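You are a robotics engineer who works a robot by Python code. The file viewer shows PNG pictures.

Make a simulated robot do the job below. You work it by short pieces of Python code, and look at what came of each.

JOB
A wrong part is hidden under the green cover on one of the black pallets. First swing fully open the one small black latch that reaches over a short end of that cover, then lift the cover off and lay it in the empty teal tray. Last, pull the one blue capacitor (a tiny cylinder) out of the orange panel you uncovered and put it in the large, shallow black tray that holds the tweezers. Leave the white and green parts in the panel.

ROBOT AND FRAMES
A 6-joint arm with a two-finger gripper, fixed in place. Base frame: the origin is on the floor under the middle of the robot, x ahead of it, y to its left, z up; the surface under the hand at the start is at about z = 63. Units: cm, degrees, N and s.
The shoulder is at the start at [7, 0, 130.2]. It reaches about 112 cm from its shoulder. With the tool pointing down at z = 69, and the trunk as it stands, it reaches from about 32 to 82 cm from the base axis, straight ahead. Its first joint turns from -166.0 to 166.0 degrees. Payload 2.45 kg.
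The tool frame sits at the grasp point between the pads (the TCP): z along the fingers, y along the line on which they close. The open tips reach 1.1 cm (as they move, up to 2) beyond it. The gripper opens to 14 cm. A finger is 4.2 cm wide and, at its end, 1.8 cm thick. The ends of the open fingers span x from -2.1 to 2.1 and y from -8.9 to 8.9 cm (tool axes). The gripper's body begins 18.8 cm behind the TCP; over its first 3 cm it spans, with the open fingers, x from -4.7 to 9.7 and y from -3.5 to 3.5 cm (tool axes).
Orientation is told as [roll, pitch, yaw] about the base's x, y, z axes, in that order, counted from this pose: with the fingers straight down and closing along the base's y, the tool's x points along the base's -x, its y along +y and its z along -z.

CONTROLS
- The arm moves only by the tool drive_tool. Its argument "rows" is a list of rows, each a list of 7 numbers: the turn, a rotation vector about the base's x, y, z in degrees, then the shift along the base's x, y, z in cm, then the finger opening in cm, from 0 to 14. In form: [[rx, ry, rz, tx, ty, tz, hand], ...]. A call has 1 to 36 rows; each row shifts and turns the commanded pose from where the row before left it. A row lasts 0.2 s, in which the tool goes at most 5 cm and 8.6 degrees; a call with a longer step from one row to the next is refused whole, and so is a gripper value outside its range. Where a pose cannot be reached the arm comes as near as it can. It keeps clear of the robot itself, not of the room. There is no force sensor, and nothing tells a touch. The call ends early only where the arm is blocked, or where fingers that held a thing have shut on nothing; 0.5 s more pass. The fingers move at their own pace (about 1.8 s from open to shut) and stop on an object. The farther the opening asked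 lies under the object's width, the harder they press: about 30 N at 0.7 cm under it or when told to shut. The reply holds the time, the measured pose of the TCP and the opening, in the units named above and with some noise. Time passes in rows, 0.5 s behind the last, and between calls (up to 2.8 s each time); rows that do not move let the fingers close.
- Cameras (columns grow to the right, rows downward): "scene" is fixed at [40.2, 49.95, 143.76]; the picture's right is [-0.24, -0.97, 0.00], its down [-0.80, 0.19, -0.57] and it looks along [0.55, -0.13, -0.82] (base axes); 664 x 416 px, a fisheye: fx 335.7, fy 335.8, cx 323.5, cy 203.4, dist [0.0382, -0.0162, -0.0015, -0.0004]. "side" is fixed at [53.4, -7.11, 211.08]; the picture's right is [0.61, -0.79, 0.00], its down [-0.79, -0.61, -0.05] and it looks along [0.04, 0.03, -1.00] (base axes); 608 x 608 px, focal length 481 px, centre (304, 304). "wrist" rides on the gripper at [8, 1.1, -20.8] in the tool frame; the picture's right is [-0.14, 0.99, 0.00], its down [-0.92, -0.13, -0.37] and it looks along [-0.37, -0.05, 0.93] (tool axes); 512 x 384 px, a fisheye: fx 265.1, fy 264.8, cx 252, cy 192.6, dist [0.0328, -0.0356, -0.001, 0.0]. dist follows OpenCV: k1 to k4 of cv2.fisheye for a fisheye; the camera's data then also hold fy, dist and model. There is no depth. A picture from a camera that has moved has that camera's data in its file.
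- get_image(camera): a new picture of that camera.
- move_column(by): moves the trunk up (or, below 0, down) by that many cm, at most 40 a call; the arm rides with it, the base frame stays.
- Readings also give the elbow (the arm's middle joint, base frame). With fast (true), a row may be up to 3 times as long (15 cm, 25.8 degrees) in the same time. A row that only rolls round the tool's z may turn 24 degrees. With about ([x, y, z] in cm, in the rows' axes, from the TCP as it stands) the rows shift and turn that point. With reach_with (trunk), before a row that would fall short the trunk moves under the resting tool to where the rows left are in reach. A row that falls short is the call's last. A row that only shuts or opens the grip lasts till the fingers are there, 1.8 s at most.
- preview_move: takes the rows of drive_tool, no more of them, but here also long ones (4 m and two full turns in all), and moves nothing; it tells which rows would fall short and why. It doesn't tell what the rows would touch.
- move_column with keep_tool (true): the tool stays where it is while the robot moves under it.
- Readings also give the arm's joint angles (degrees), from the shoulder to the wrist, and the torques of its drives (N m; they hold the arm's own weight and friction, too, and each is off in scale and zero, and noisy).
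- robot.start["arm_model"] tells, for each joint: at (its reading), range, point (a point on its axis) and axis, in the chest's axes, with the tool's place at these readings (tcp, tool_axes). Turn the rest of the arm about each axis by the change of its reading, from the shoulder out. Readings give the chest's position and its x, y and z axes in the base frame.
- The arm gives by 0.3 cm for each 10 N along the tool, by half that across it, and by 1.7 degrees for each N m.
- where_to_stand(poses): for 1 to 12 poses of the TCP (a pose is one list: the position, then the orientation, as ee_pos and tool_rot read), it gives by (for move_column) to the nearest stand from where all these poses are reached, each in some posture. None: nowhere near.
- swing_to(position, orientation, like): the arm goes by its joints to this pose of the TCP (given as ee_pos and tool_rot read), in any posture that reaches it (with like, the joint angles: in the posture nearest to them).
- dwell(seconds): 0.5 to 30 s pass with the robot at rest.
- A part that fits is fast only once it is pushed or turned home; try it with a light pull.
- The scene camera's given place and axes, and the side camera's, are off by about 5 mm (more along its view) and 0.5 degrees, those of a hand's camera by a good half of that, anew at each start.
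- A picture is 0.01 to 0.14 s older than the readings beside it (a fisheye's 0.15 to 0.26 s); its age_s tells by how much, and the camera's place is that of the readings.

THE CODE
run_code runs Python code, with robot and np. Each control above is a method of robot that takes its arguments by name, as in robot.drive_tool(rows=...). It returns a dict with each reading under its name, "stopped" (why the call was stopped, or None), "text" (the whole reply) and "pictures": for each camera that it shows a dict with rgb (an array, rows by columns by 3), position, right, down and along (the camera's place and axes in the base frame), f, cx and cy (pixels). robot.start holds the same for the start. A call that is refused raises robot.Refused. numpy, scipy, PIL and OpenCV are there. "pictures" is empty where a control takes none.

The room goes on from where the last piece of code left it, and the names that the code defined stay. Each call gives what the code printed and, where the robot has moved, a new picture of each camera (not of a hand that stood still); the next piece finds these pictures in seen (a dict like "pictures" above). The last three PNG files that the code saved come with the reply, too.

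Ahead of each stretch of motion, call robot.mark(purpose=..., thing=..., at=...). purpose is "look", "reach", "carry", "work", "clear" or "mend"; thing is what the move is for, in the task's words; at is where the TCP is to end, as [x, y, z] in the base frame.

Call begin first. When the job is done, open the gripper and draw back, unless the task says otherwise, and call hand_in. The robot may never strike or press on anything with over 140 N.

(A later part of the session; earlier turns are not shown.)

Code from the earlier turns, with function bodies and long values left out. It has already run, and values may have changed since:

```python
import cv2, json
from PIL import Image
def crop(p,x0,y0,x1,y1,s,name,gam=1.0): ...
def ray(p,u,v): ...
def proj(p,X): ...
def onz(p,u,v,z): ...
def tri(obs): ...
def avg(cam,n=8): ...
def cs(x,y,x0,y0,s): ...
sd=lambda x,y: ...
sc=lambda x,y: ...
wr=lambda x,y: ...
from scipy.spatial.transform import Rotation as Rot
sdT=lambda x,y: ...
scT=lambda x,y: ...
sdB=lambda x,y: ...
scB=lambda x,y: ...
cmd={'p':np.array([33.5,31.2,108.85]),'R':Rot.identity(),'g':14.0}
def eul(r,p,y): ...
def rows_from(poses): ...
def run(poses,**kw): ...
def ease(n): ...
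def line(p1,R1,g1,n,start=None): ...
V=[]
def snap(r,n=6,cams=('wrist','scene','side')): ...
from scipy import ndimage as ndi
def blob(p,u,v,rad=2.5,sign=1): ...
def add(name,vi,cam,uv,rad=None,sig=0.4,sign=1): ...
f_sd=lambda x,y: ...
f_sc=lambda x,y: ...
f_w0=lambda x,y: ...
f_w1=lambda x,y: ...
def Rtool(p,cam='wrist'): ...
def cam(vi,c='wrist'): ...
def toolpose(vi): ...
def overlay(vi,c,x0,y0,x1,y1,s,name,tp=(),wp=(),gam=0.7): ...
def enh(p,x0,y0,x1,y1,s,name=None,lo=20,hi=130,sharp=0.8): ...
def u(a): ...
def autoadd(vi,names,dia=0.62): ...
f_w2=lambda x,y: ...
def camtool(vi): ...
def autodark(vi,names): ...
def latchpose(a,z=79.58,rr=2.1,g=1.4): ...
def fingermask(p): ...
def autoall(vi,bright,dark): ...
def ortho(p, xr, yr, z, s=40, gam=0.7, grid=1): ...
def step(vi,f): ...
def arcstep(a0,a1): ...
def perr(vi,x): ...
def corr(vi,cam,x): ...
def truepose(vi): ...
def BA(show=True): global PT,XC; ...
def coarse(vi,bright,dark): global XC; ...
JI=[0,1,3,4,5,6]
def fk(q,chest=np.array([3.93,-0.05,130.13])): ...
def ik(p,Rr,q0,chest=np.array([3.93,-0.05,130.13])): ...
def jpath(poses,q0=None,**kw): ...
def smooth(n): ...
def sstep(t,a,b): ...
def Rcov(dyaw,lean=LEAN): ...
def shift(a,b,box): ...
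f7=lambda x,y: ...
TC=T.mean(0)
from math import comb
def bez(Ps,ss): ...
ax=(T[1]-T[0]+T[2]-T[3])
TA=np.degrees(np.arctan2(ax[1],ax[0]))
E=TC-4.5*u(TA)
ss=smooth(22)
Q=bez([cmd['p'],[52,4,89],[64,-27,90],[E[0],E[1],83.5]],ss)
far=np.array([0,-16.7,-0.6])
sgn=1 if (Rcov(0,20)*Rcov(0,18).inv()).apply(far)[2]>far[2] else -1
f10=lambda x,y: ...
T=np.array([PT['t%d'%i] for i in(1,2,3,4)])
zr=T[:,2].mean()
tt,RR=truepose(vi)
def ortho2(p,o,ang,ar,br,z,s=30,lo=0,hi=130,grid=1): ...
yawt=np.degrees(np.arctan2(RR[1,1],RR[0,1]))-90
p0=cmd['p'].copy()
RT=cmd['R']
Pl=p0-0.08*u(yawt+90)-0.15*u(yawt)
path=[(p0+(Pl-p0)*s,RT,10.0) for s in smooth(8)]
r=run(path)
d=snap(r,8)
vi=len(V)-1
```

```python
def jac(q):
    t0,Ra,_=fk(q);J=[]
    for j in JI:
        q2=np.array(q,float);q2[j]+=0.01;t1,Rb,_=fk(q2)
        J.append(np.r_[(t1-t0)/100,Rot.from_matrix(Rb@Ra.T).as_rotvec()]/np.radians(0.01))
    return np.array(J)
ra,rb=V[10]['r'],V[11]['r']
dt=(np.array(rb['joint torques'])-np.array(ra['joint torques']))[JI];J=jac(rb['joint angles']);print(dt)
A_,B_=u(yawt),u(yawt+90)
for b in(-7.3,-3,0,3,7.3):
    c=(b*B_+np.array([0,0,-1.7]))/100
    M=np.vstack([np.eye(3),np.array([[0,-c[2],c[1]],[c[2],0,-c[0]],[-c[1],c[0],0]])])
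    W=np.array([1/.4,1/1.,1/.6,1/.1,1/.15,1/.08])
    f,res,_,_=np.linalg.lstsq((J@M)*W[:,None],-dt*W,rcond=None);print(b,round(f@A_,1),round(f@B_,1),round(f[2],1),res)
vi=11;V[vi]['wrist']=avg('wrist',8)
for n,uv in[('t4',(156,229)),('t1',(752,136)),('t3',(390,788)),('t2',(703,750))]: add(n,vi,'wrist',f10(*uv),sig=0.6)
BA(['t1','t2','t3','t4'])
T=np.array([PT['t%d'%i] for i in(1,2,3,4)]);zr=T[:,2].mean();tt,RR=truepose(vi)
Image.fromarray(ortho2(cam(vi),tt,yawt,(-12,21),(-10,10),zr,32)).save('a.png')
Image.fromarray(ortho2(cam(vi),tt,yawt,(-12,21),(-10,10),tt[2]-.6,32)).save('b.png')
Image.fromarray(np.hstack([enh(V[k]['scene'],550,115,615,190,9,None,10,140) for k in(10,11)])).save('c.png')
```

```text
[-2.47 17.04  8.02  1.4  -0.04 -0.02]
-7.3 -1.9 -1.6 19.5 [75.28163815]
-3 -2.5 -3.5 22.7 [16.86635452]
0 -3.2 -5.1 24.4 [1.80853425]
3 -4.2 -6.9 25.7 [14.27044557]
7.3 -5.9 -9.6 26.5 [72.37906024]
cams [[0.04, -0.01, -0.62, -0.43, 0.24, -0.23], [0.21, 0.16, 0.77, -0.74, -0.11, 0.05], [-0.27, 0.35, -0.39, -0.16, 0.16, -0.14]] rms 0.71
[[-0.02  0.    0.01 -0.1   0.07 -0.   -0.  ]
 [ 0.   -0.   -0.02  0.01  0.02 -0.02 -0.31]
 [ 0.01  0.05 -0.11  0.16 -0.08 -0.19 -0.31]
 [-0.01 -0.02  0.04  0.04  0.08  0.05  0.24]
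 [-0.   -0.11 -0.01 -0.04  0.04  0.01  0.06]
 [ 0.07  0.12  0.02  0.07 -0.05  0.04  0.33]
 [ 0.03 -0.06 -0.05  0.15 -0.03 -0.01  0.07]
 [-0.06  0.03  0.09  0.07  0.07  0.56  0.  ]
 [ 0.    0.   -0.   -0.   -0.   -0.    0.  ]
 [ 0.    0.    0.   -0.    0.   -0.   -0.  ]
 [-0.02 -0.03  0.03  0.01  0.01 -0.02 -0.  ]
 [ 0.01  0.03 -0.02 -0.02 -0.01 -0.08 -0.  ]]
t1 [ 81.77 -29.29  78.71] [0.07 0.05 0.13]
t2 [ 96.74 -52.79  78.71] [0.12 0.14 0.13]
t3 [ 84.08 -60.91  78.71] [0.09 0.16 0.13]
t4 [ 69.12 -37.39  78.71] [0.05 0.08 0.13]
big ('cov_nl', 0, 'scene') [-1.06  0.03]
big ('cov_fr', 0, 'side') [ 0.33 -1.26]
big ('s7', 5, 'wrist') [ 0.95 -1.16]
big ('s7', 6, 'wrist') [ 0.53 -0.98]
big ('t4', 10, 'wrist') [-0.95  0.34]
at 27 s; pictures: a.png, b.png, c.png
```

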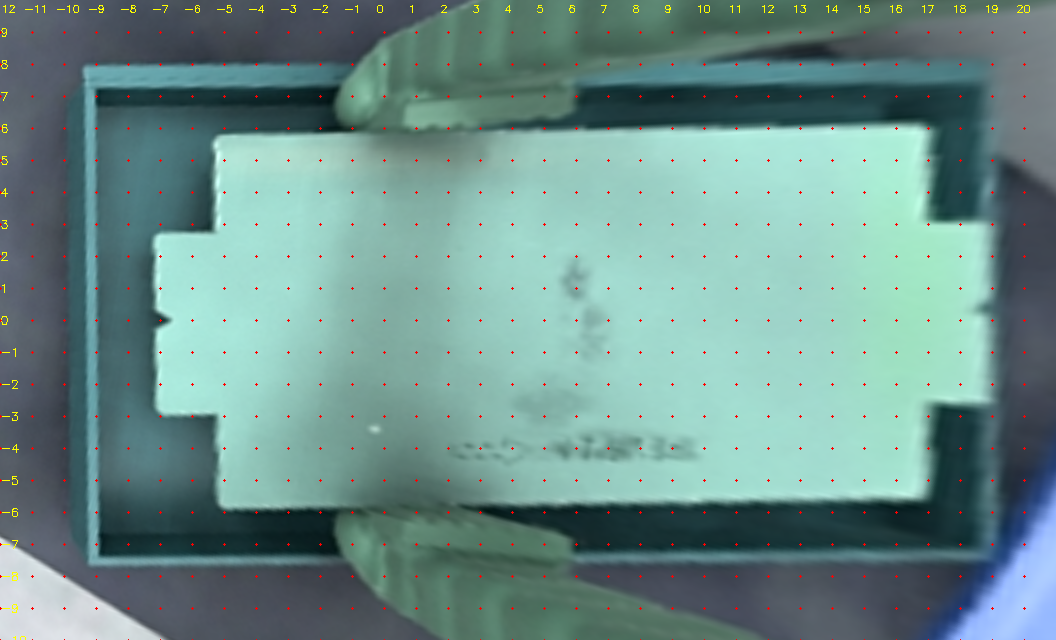

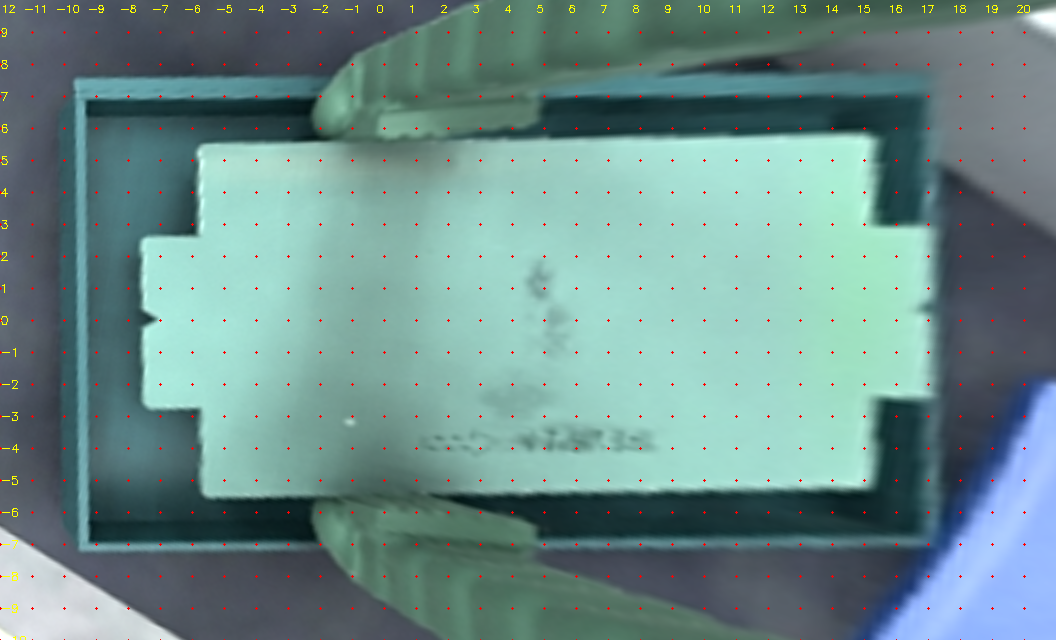

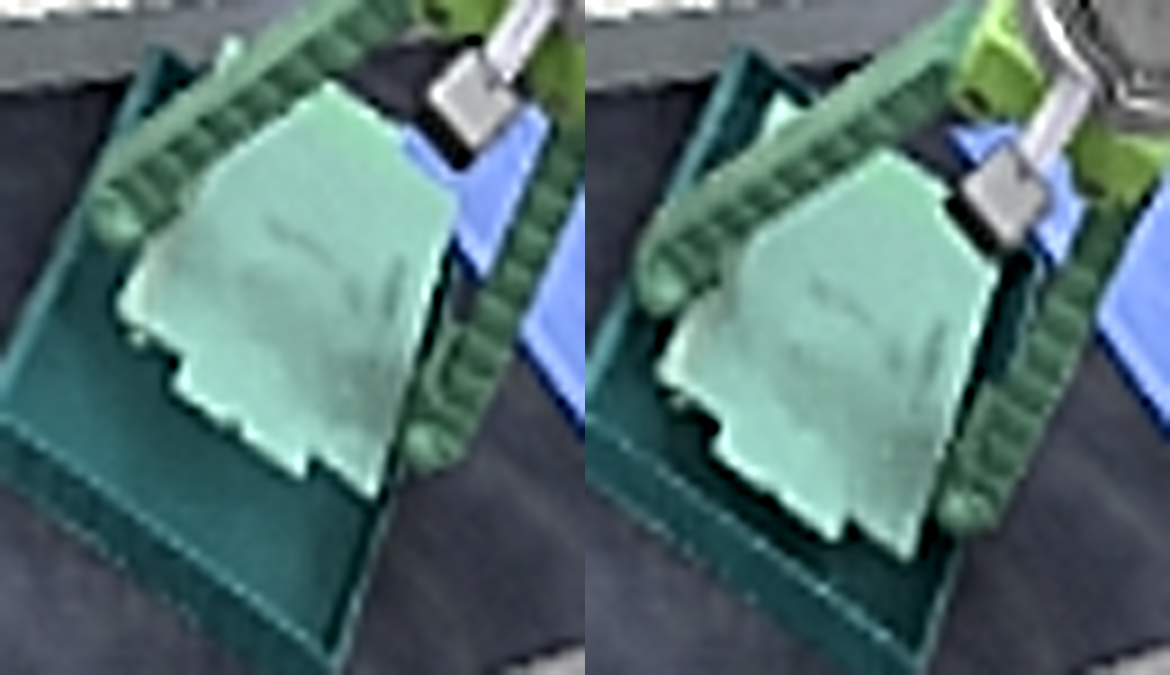

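```python
p0=cmd['p'].copy();dy=TA+90
def tp_(b,z,roll,lean,g=10.0):
    p=p0+b*B_;p[2]=z;return (p,Rot.from_rotvec(A_*roll,degrees=True)*Rcov(dy,lean),g)
path=[tp_(0,80.0,0,20),tp_(0.05,80.7,0,20),tp_(0.5,80.8,0.3,20),tp_(0.9,80.7,1.3,19.7),tp_(1.0,80.45,3,19.1),tp_(1.0,80.2,4.8,18.5),tp_(1.0,80.05,5.8,18.1),tp_(1.0,80.02,6,18)]
robot.mark(purpose='mend',thing='green cover',at=[float(v) for v in path[-1][0]])
print(robot.preview_move(rows=rows_from(path))['text'])
r=run(path)
d=snap(r,8);vi=len(V)-1
crop(d['wrist'],90,20,420,340,3,'a.png',0.7)
crop(d['side'],410,275,550,375,7,'b.png',0.7)
crop(d['scene'],535,110,625,200,11,'c.png',0.7)
```

```text
every row is in reach
time: 28.8
ee_pos: [80.95, -40.64, 79.99]
tool_rot: [6.4, -17.8, -59.8]
grip_width: 11.01
joint angles: [27.2, 83.0, 0.0, 45.6, -7.4, 33.1, 37.2]
joint torques: [1.12, -33.08, 0.02, -10.75, -0.44, -0.14, -0.14]
elbow: [44.09, -19.25, 131.16]
joints allow a turn about the tool's z of: [130.0, -210.0]
trunk travel left (down, up): [-11.2, 11.8]
chest position: [4.08, -0.11, 130.16]
chest axes: [[1.0, 0.0, 0.0001], [0.0, 1.0, 0.0], [-0.0001, 0.0, 1.0]]
cmd [ 81.01 -40.59  80.02] [  6.3 -17.9 -59.7] stopped None
at 29 s; pictures: scene, wrist, side, a.png, b.png, c.png
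```

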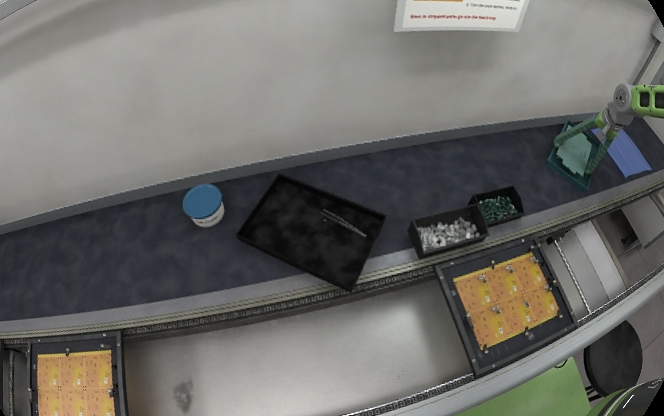

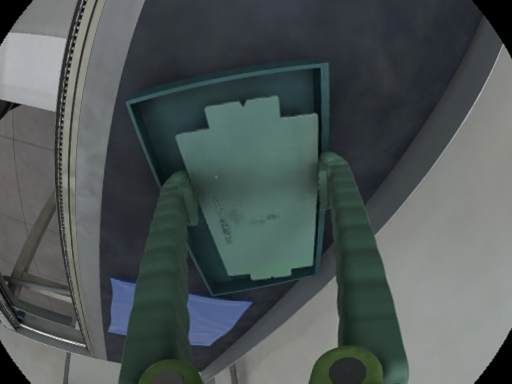

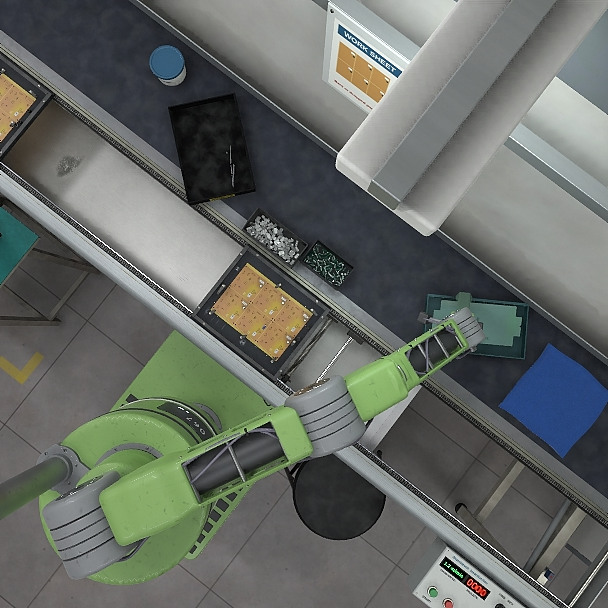

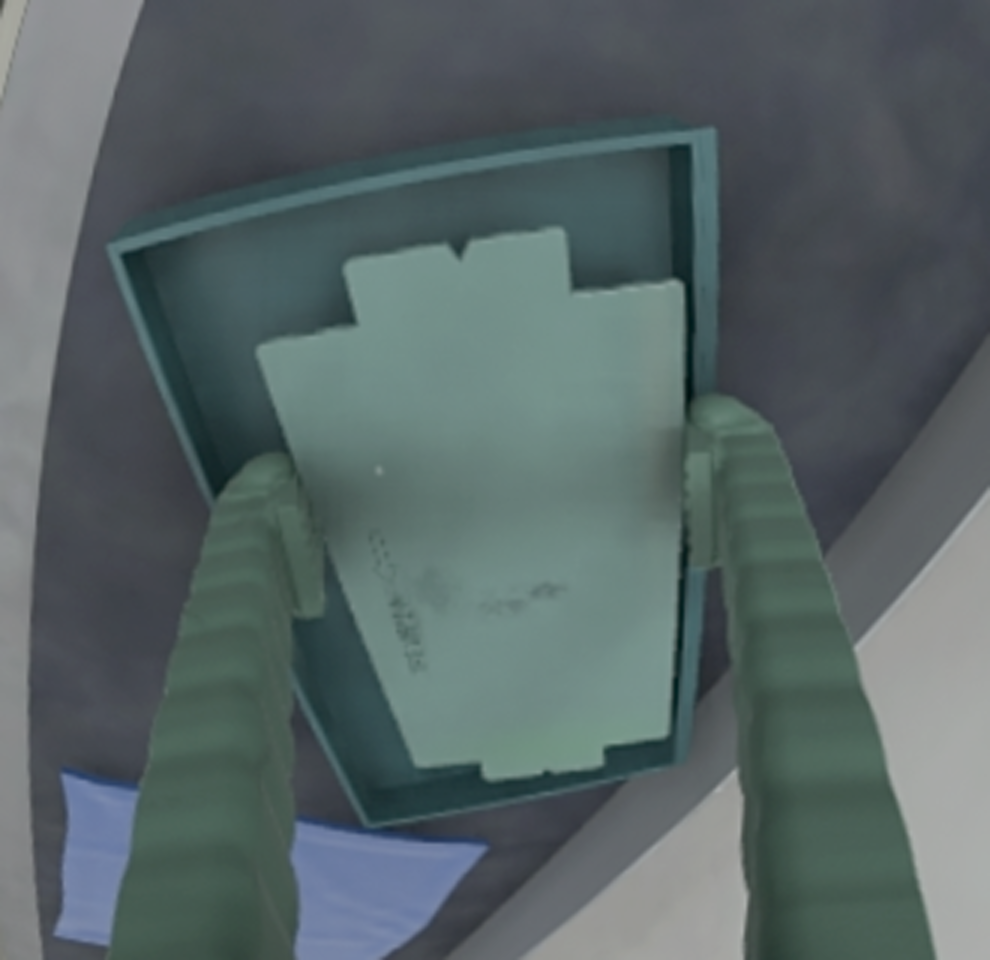

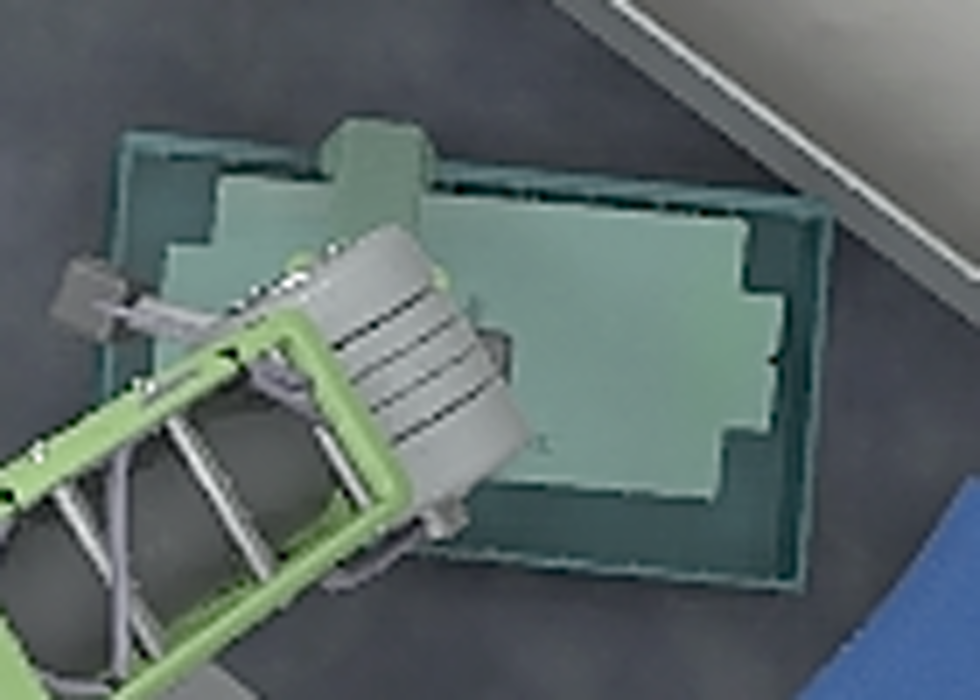

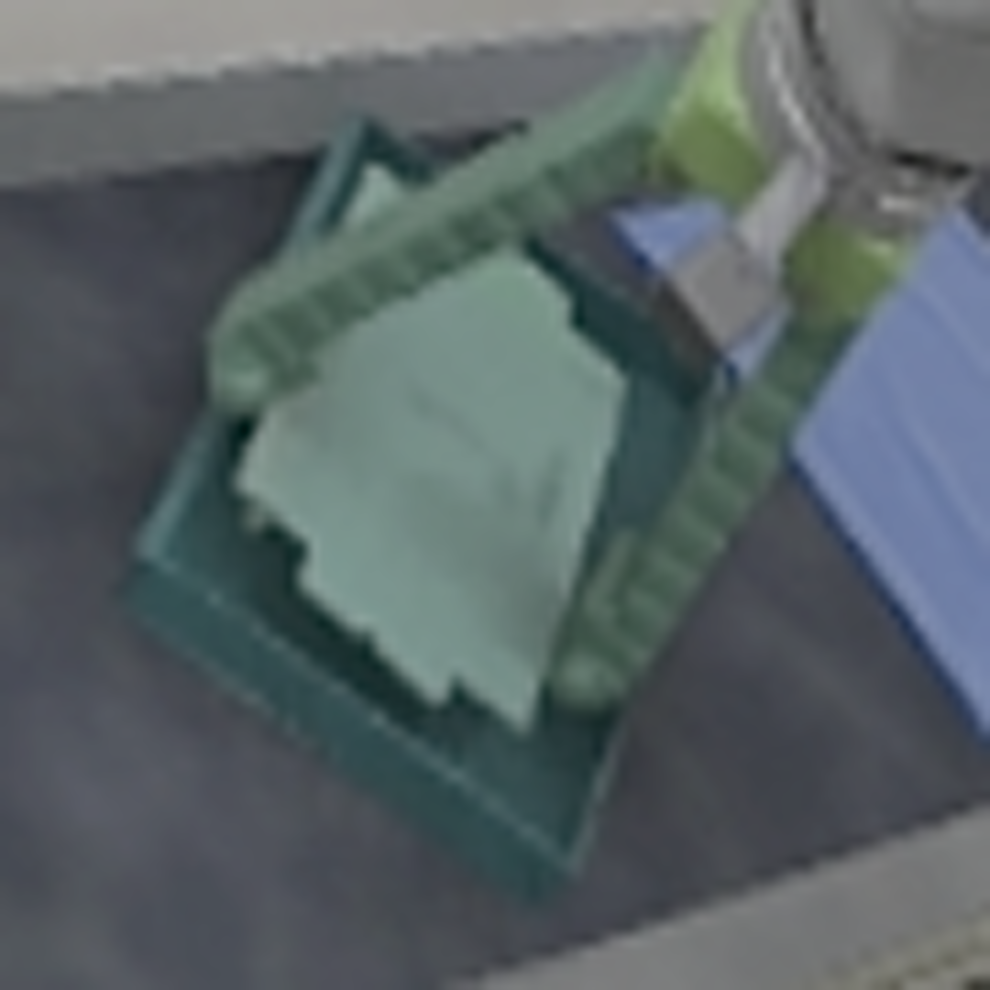

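```python
robot.mark(purpose='clear',thing='green cover',at=[float(cmd['p'][0]),float(cmd['p'][1]),83.0])
r=run([(cmd['p'],cmd['R'],11.7),(cmd['p'],cmd['R'],11.7)])
d=snap(r,8);vi=len(V)-1
crop(d['wrist'],90,20,420,340,3,'a.png',0.7)
Image.fromarray(np.hstack([enh(d['side'],250,313,280,343,18,None,0,220),enh(d['scene'],512,288,542,318,18,None,0,220)])).save('b.png')
enh(d['scene'],445,245,570,355,8,'c.png',0,220)
```

```text
time: 29.8
ee_pos: [81.01, -40.65, 80.06]
tool_rot: [6.5, -17.8, -60.0]
grip_width: 11.69
joint angles: [27.2, 83.1, 0.0, 45.7, -7.4, 32.9, 37.3]
joint torques: [0.59, -34.0, 0.16, -10.68, -0.29, -0.41, -0.07]
elbow: [44.47, -19.41, 131.09]
joints allow a turn about the tool's z of: [130.0, -210.0]
trunk travel left (down, up): [-11.2, 11.8]
chest position: [4.1, -0.11, 130.16]
chest axes: [[1.0, 0.0, -0.0001], [0.0, 1.0, 0.0], [0.0001, 0.0, 1.0]]
cmd [ 81.01 -40.59  80.02] [  6.3 -17.9 -59.7] stopped None
at 30 s; pictures: scene, wrist, side, a.png, b.png, c.png
```

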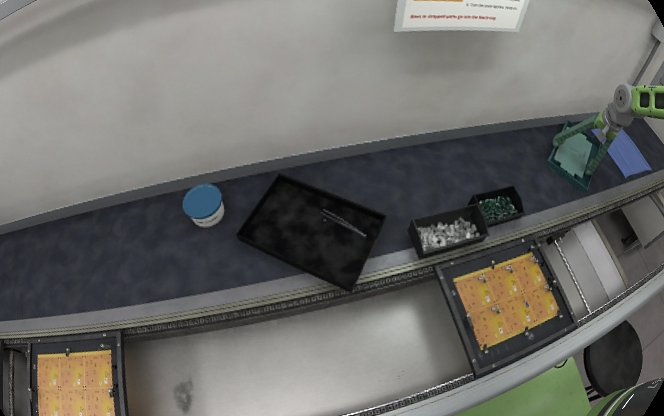

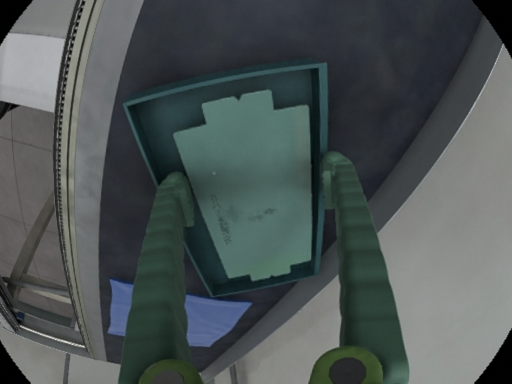

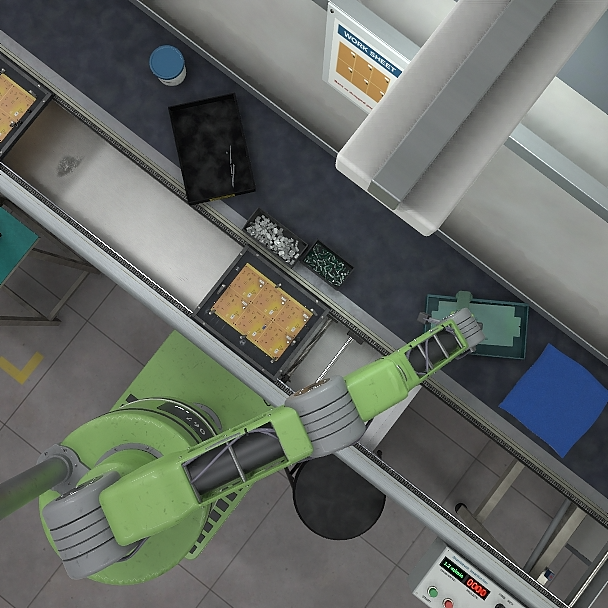

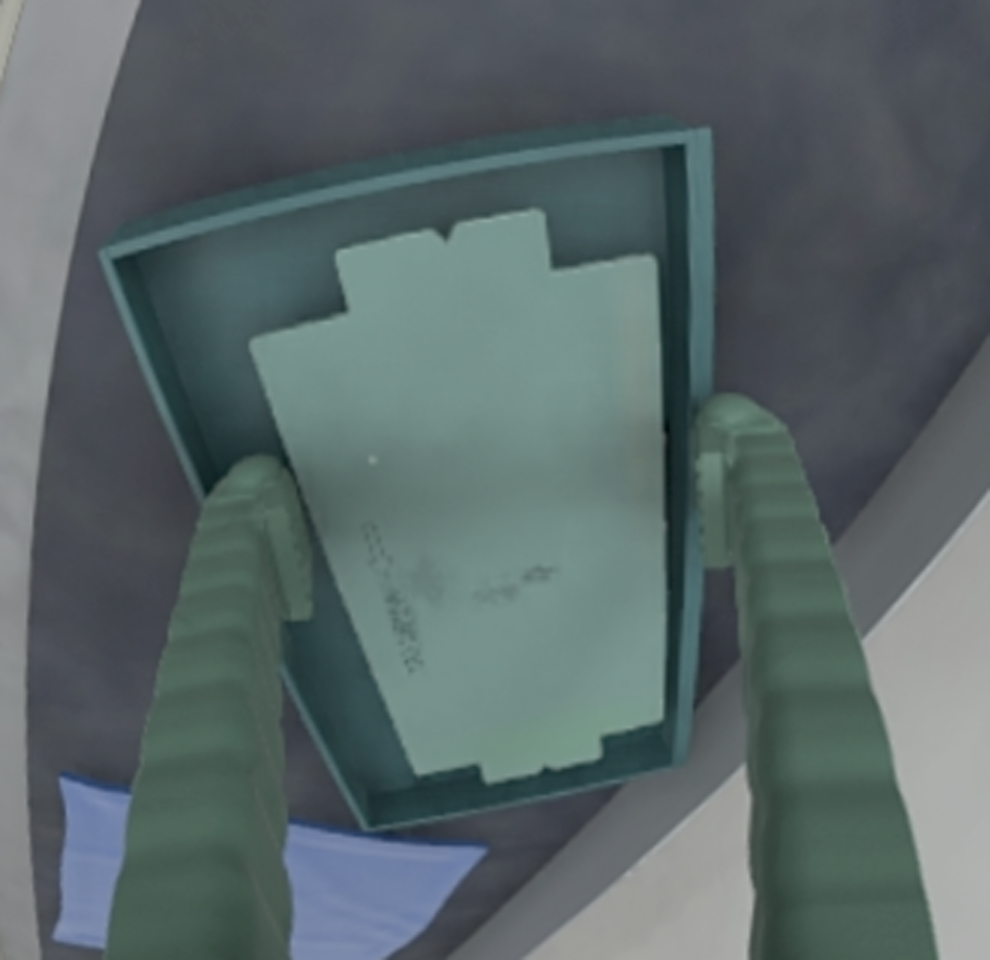

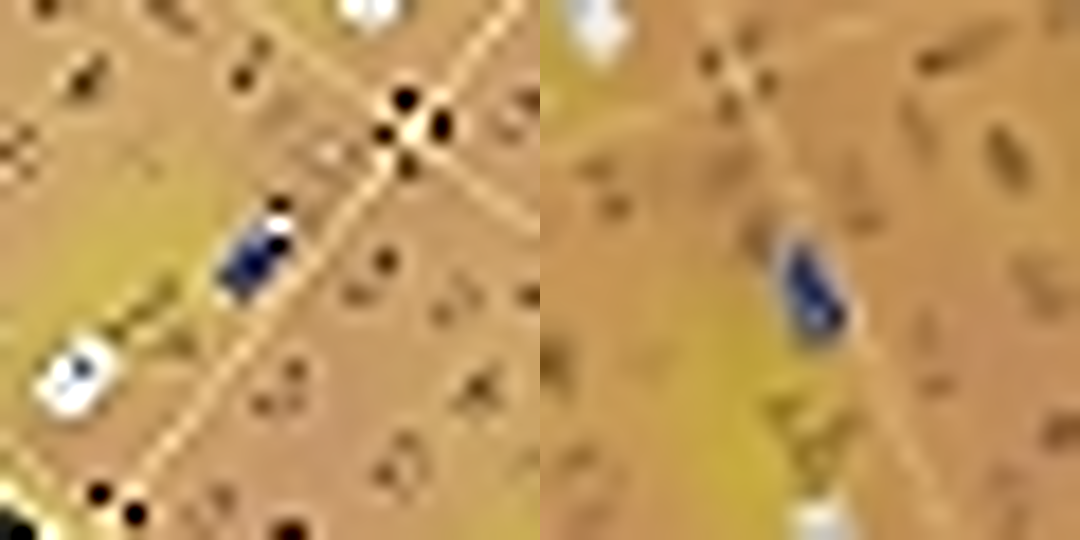

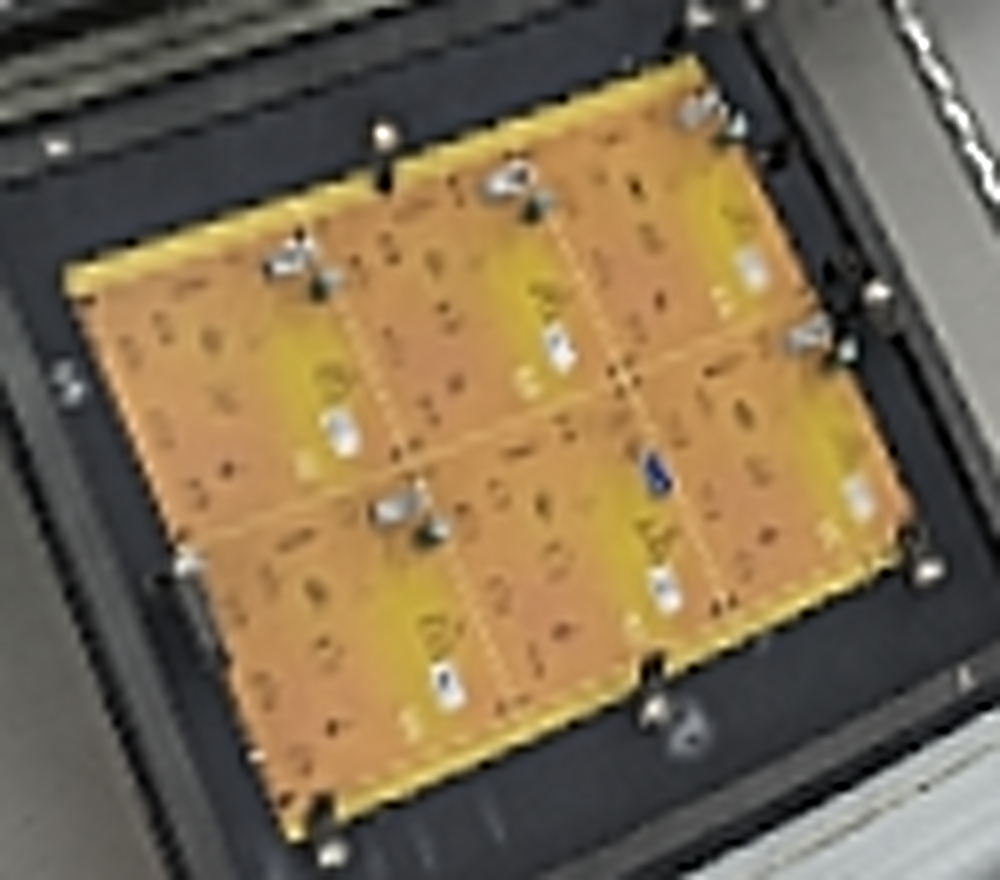

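```python
X,e=tri([(cam(13,'side'),*cs(252,268,250,313,18)),(cam(13,'scene'),*cs(812-540,293,512,288,18))]);print(X,e)
print(tri([(cam(13,'side'),*cs(232,290,250,313,18)),(cam(13,'scene'),*cs(824-540,332,512,288,18)),(cam(5),*cs(392,510,50,130,6))]))
Image.fromarray(np.hstack([ortho(cam(vi,c),(44,50),(-1,4),76.5,60) for vi,c in[(13,'side'),(13,'scene'),(5,'wrist'),(6,'wrist')]])).save('a.png')
CAP=X.copy()
p0=cmd['p'].copy();Ra=cmd['R'];Rb=eul(0,0,0)
up=[(p0+0.05*B_+[0,0,0.5],Ra,11.7),(p0+0.1*B_+[0,0,1.7],Ra,11.7)]
n=20;t=np.arange(1,n+1)/n;ss=smooth(n)+0.55*t*(1-t)**2
Q=bez([up[-1][0],up[-1][0]+[-1,1,9],[56,-18,91],[CAP[0],CAP[1]-1,88],[CAP[0],CAP[1],81.5]],ss)
rv=(Rb*Ra.inv()).as_rotvec()
path=up+[(q,Rot.from_rotvec(rv*s)*Ra,11.7+(2.0-11.7)*sstep(tt_,0.08,0.85)) for q,s,tt_ in zip(Q,sstep(t,0,0.88),t)]
q=jpath(path+[([CAP[0],CAP[1],78.1],Rb,2)])
print(robot.preview_move(rows=rows_from(path+[([CAP[0],CAP[1],78.1],Rb,2)]))['text'])
rw=np.array(rows_from(path));print(np.linalg.norm(rw[:,:3],axis=1).round(1),np.linalg.norm(rw[:,3:6],axis=1).round(1))
```

```text
[46.6430292   1.1798582  76.40647905] [0.08, 0.08]
(array([46.1720531 ,  1.22450313, 76.38505899]), [0.07, 0.04, 0.04])
[ 81.1 -40.6  80.5] 11.7 [27. 83. 46. -8. 33. 37.] 0.0
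[ 81.1 -40.5  81.7] 11.7 [27. 81. 47. -8. 33. 37.] 0.0
[ 80.5 -40.   83.4] 11.7 [27. 78. 52. -8. 32. 37.] 0.0
[ 79.3 -38.8  85. ] 11.7 [27. 73. 59. -8. 30. 36.] 0.0
[ 77.4 -37.1  86.3] 11.5 [26. 69. 66. -7. 28. 34.] 0.0
[ 75.3 -34.9  87.2] 11.1 [26. 65. 74. -7. 25. 31.] 0.0
[ 72.9 -32.5  88. ] 10.5 [25. 61. 81. -6. 23. 27.] 0.0
[ 70.3 -29.9  88.5] 9.8 [24. 58. 88. -5. 20. 23.] 0.0
[ 67.7 -27.   88.9] 9.0 [23. 55. 94. -4. 18. 19.] 0.0
[ 65. -24.  89.] 8.1 [ 22.  52. 100.  -4.  17.  14.] 0.0
[ 62.3 -21.   89.1] 7.1 [ 20.  50. 106.  -3.  15.  10.] 0.0
[ 59.7 -17.9  88.9] 6.2 [ 18.  48. 111.  -2.  14.   7.] 0.0
[ 57.2 -14.8  88.7] 5.3 [ 16.  47. 115.  -2.  12.   4.] 0.0
[ 54.9 -11.8  88.2] 4.4 [ 14.  46. 119.  -2.  11.   2.] 0.0
[52.8 -8.9 87.7] 3.6 [ 11.  46. 122.  -2.   9.   1.] 0.0
[50.9 -6.3 87. ] 3.0 [  8.  46. 124.  -2.   8.   0.] 0.0
[49.3 -3.9 86.1] 2.4 [  5.  47. 126.  -1.   6.  -0.] 0.0
[48.1 -1.8 85.1] 2.1 [  2.  48. 127.  -1.   5.  -0.] 0.0
[47.2 -0.2 83.9] 2.0 [  0.  50. 127.  -0.   3.   0.] 0.0
[46.8  0.7 82.8] 2.0 [ -1.  51. 127.   0.   1.   1.] 0.0
[46.7  1.1 81.8] 2.0 [ -2.  53. 127.   0.   0.   2.] 0.0
[46.6  1.2 81.5] 2.0 [ -2.  53. 127.   0.   0.   2.] 0.0
[46.6  1.2 78.1] 2 [ -2.  58. 124.   0.  -3.   2.] 0.0
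every row is in reach
[0.  0.  0.6 1.6 2.5 3.3 4.  4.5 4.9 5.1 5.2 5.2 5.  4.7 4.3 3.7 3.  2.2
 1.2 0.2 0.  0. ] [0.5 1.2 1.9 2.4 2.8 3.2 3.5 3.7 3.9 4.  4.1 4.  4.  3.8 3.6 3.3 3.  2.6
 2.1 1.6 1.  0.4]
at 30 s; pictures: scene, wrist, side, a.png
```

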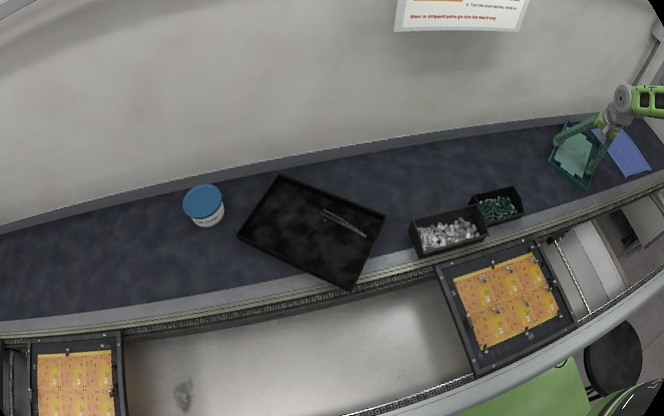

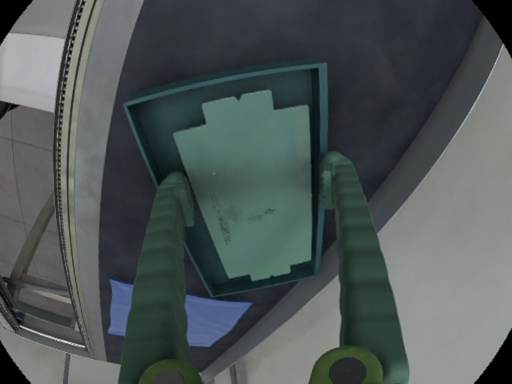

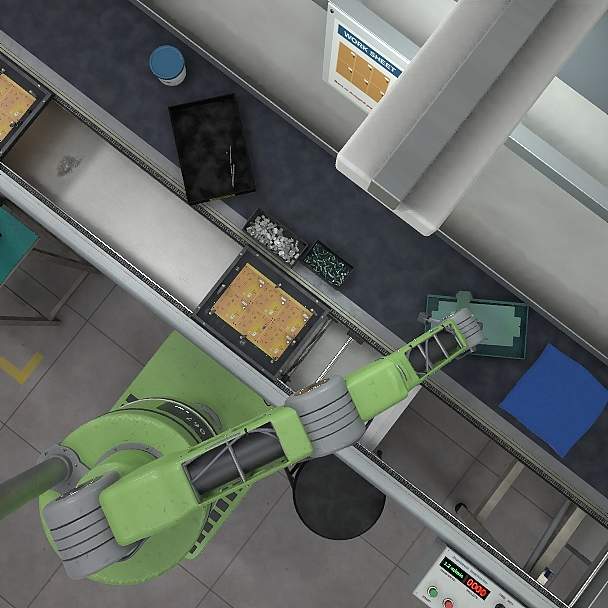

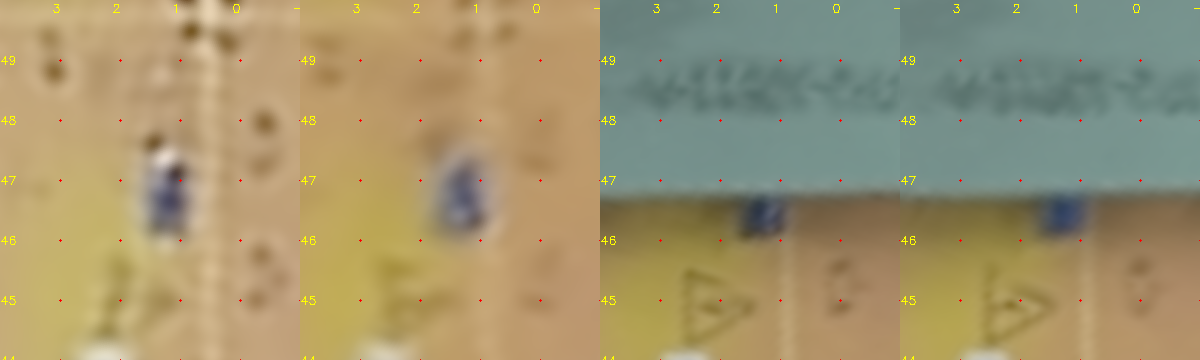

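```python
CAP=np.array([46.68,1.2,76.4])
Q=bez([up[-1][0],up[-1][0]+[-1,1,9],[56,-18,91],[CAP[0],CAP[1]-1,87],[CAP[0],CAP[1],80.2]],ss)
path=up+[(q,Rot.from_rotvec(rv*s)*Ra,11.7+(1.8-11.7)*sstep(tt_,0.08,0.85)) for q,s,tt_ in zip(Q,sstep(t,0,0.88),t)]
robot.mark(purpose='reach',thing='blue capacitor',at=[46.7,1.2,78.1])
r=run(path+[path[-1]])
d=snap(r,10);vi=len(V)-1
enh(d['wrist'],205,140,300,235,10,'a.png',0,200)
crop(d['side'],410,275,550,375,7,'b.png',0.7)
overlay(vi,'wrist',100,40,460,320,3,'c.png',wp=list(PT.values())+[CAP])
```

```text
time: 34.7
ee_pos: [46.67, 1.3, 80.23]
tool_rot: [0.1, 0.0, -0.3]
grip_width: 1.95
joint angles: [-1.8, 55.0, 0.0, 126.0, -0.8, -1.0, 2.9]
joint torques: [0.65, -22.79, 0.04, -1.95, -0.07, -0.17, -0.02]
elbow: [43.2, 1.28, 150.53]
joints allow a turn about the tool's z of: [260.0, -270.0]
trunk travel left (down, up): [-11.2, 11.8]
chest position: [4.1, -0.12, 130.16]
chest axes: [[1.0, 0.0, -0.0001], [0.0, 1.0, 0.0001], [0.0001, -0.0001, 1.0]]
cmd [46.68  1.2  80.2 ] [-0.  0. -0.] stopped None
at 35 s; pictures: scene, wrist, side, a.png, b.png, c.png
```

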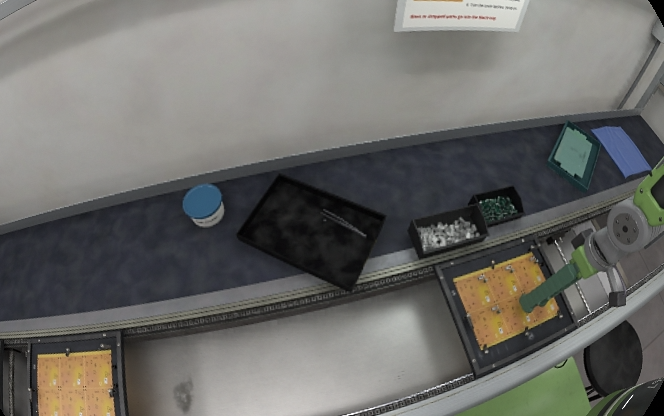

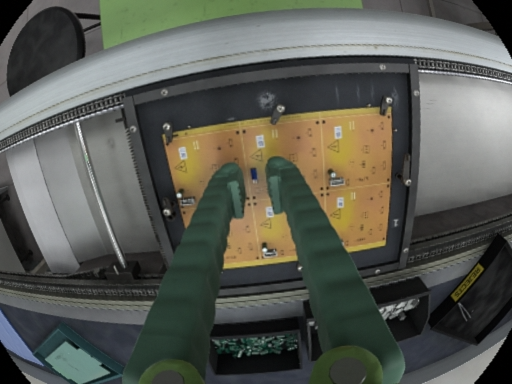

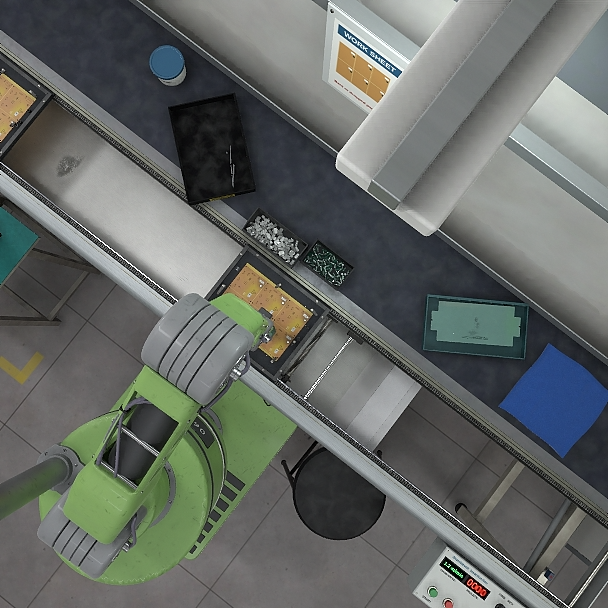

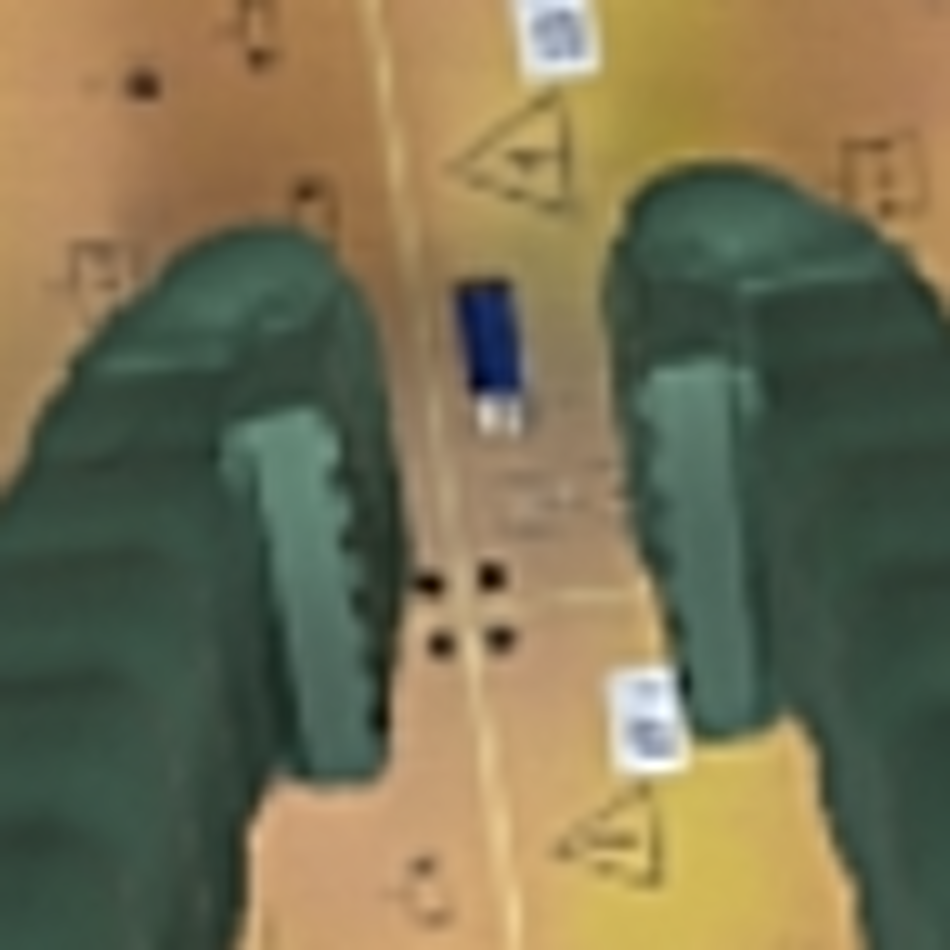

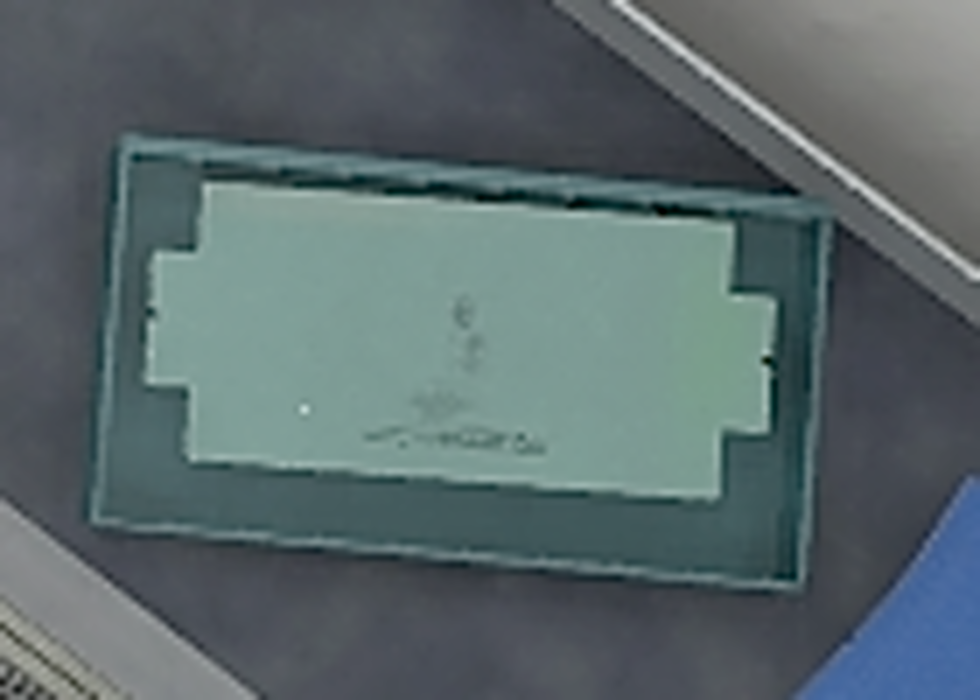

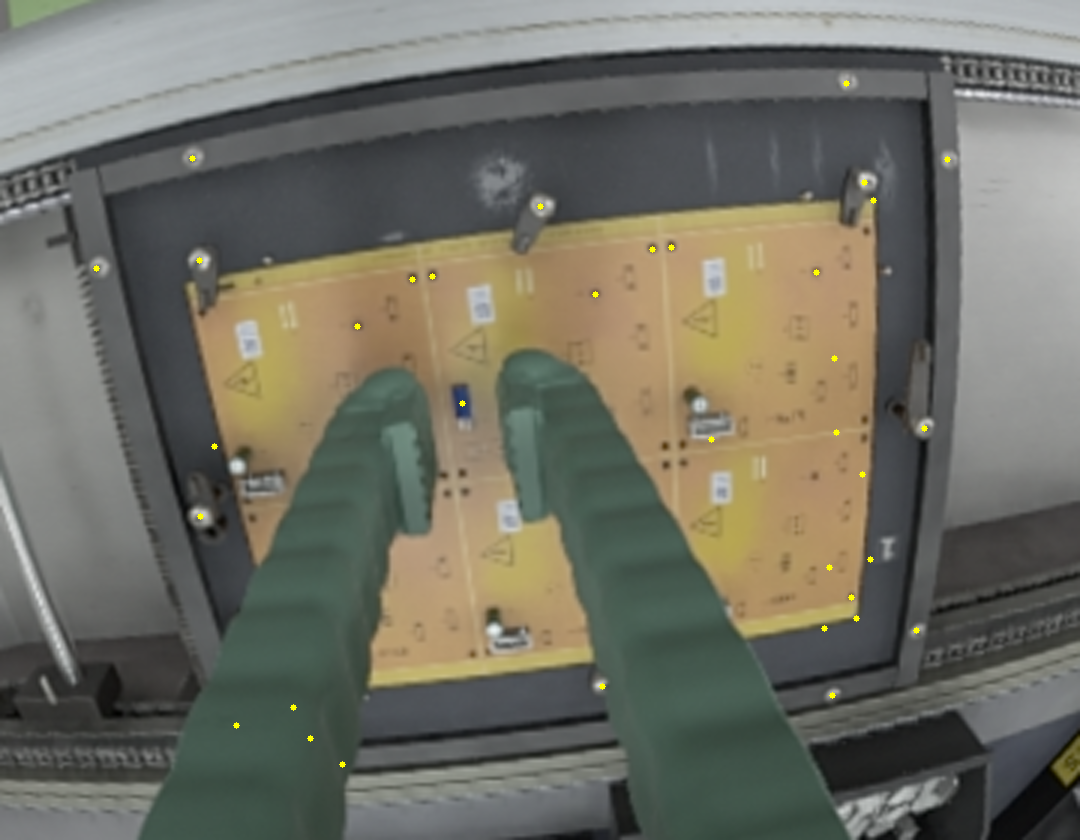

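```python
def bluec(p,box=(235,155,275,215)):
    x0,y0,x1,y1=box;im=p['rgbf'][y0:y1,x0:x1]
    m=ndi.binary_dilation((im[...,2]-im[...,0])>12,iterations=1)
    w=np.clip((np.median(im[...,0][ndi.binary_dilation(m,iterations=2)&~m])-im[...,0]),0,None)*m;w=np.minimum(w,np.percentile(w[m],70))
    ys,xs=np.mgrid[y0:y1,x0:x1];return (w*xs).sum()/w.sum(),(w*ys).sum()/w.sum()
vi=14;V[vi]['wrist']=avg('wrist',8);uv=bluec(V[vi]['wrist']);print(uv)
q=camtool(vi);tt,RR=toolpose(vi);c=onz(q,*uv,tt[2]-76.38);print('cap in tool',c.round(2),onz(cam(vi),*uv,76.38).round(2))
fa=lambda x,y:cs(x,y,205,140,10)
Y=np.array([onz(q,*fa(*a),-2.5) for a in[(290,413),(338,778),(688,363),(727,738)]]);print(Y.round(2),Y[:,1].mean())
Y2=np.array([onz(q,*fa(*a),1.5) for a in[(397,470),(625,440)]]);print(Y2.round(2),Y2[:,1].mean())
e1,e2=onz(cam(vi),*fa(483,283),76.38),onz(cam(vi),*fa(497,392),76.38);print(e1,e2,np.degrees(np.arctan2(*(e2-e1)[1::-1])))
off=c[1]-Y2[:,1].mean();print('off',off);assert abs(off)<0.3
p0=cmd['p'].copy();Gc=np.array([p0[0],p0[1]+off,78.07])
r=run([(p0+(Gc-p0)*s,cmd['R'],1.8-0.4*s) for s in smooth(6)])
d=snap(r,10);vi=len(V)-1
enh(d['wrist'],205,140,300,235,10,'a.png',0,160)
```

```text
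(np.float64(252.82837050873536), np.float64(180.1970113174377))
cap in tool [-0.66 -0.28  3.85] [47.33  1.03 76.38]
[[ 1.65 -1.45 -2.5 ]
 [-1.44 -1.56 -2.5 ]
 [ 1.65  1.56 -2.5 ]
 [-1.5   1.55 -2.5 ]] 0.023639953620730902
[[-0.36 -1.04  1.5 ]
 [-0.35  1.07  1.5 ]] 0.015793233333421197
[46.0436827   1.20598261 76.38      ] [47.19269777  1.18838036 76.38      ] -0.877669566151404
off -0.2930908673768239
time: 36.3
ee_pos: [46.7, 0.97, 78.03]
tool_rot: [0.1, 0.0, -0.3]
grip_width: 1.51
joint angles: [-1.3, 58.4, 0.0, 124.2, -0.4, -2.5, 1.9]
joint torques: [0.32, -23.63, 0.71, -1.64, 0.02, -0.1, -0.1]
elbow: [44.51, 0.94, 148.96]
joints allow a turn about the tool's z of: [180.0, -190.0]
trunk travel left (down, up): [-11.2, 11.8]
chest position: [4.11, -0.12, 130.16]
chest axes: [[1.0, 0.0, -0.0001], [0.0, 1.0, 0.0], [0.0001, 0.0, 1.0]]
cmd [46.68  0.91 78.07] [-0.  0. -0.] stopped None
at 36 s; pictures: scene, wrist, side, a.png
```

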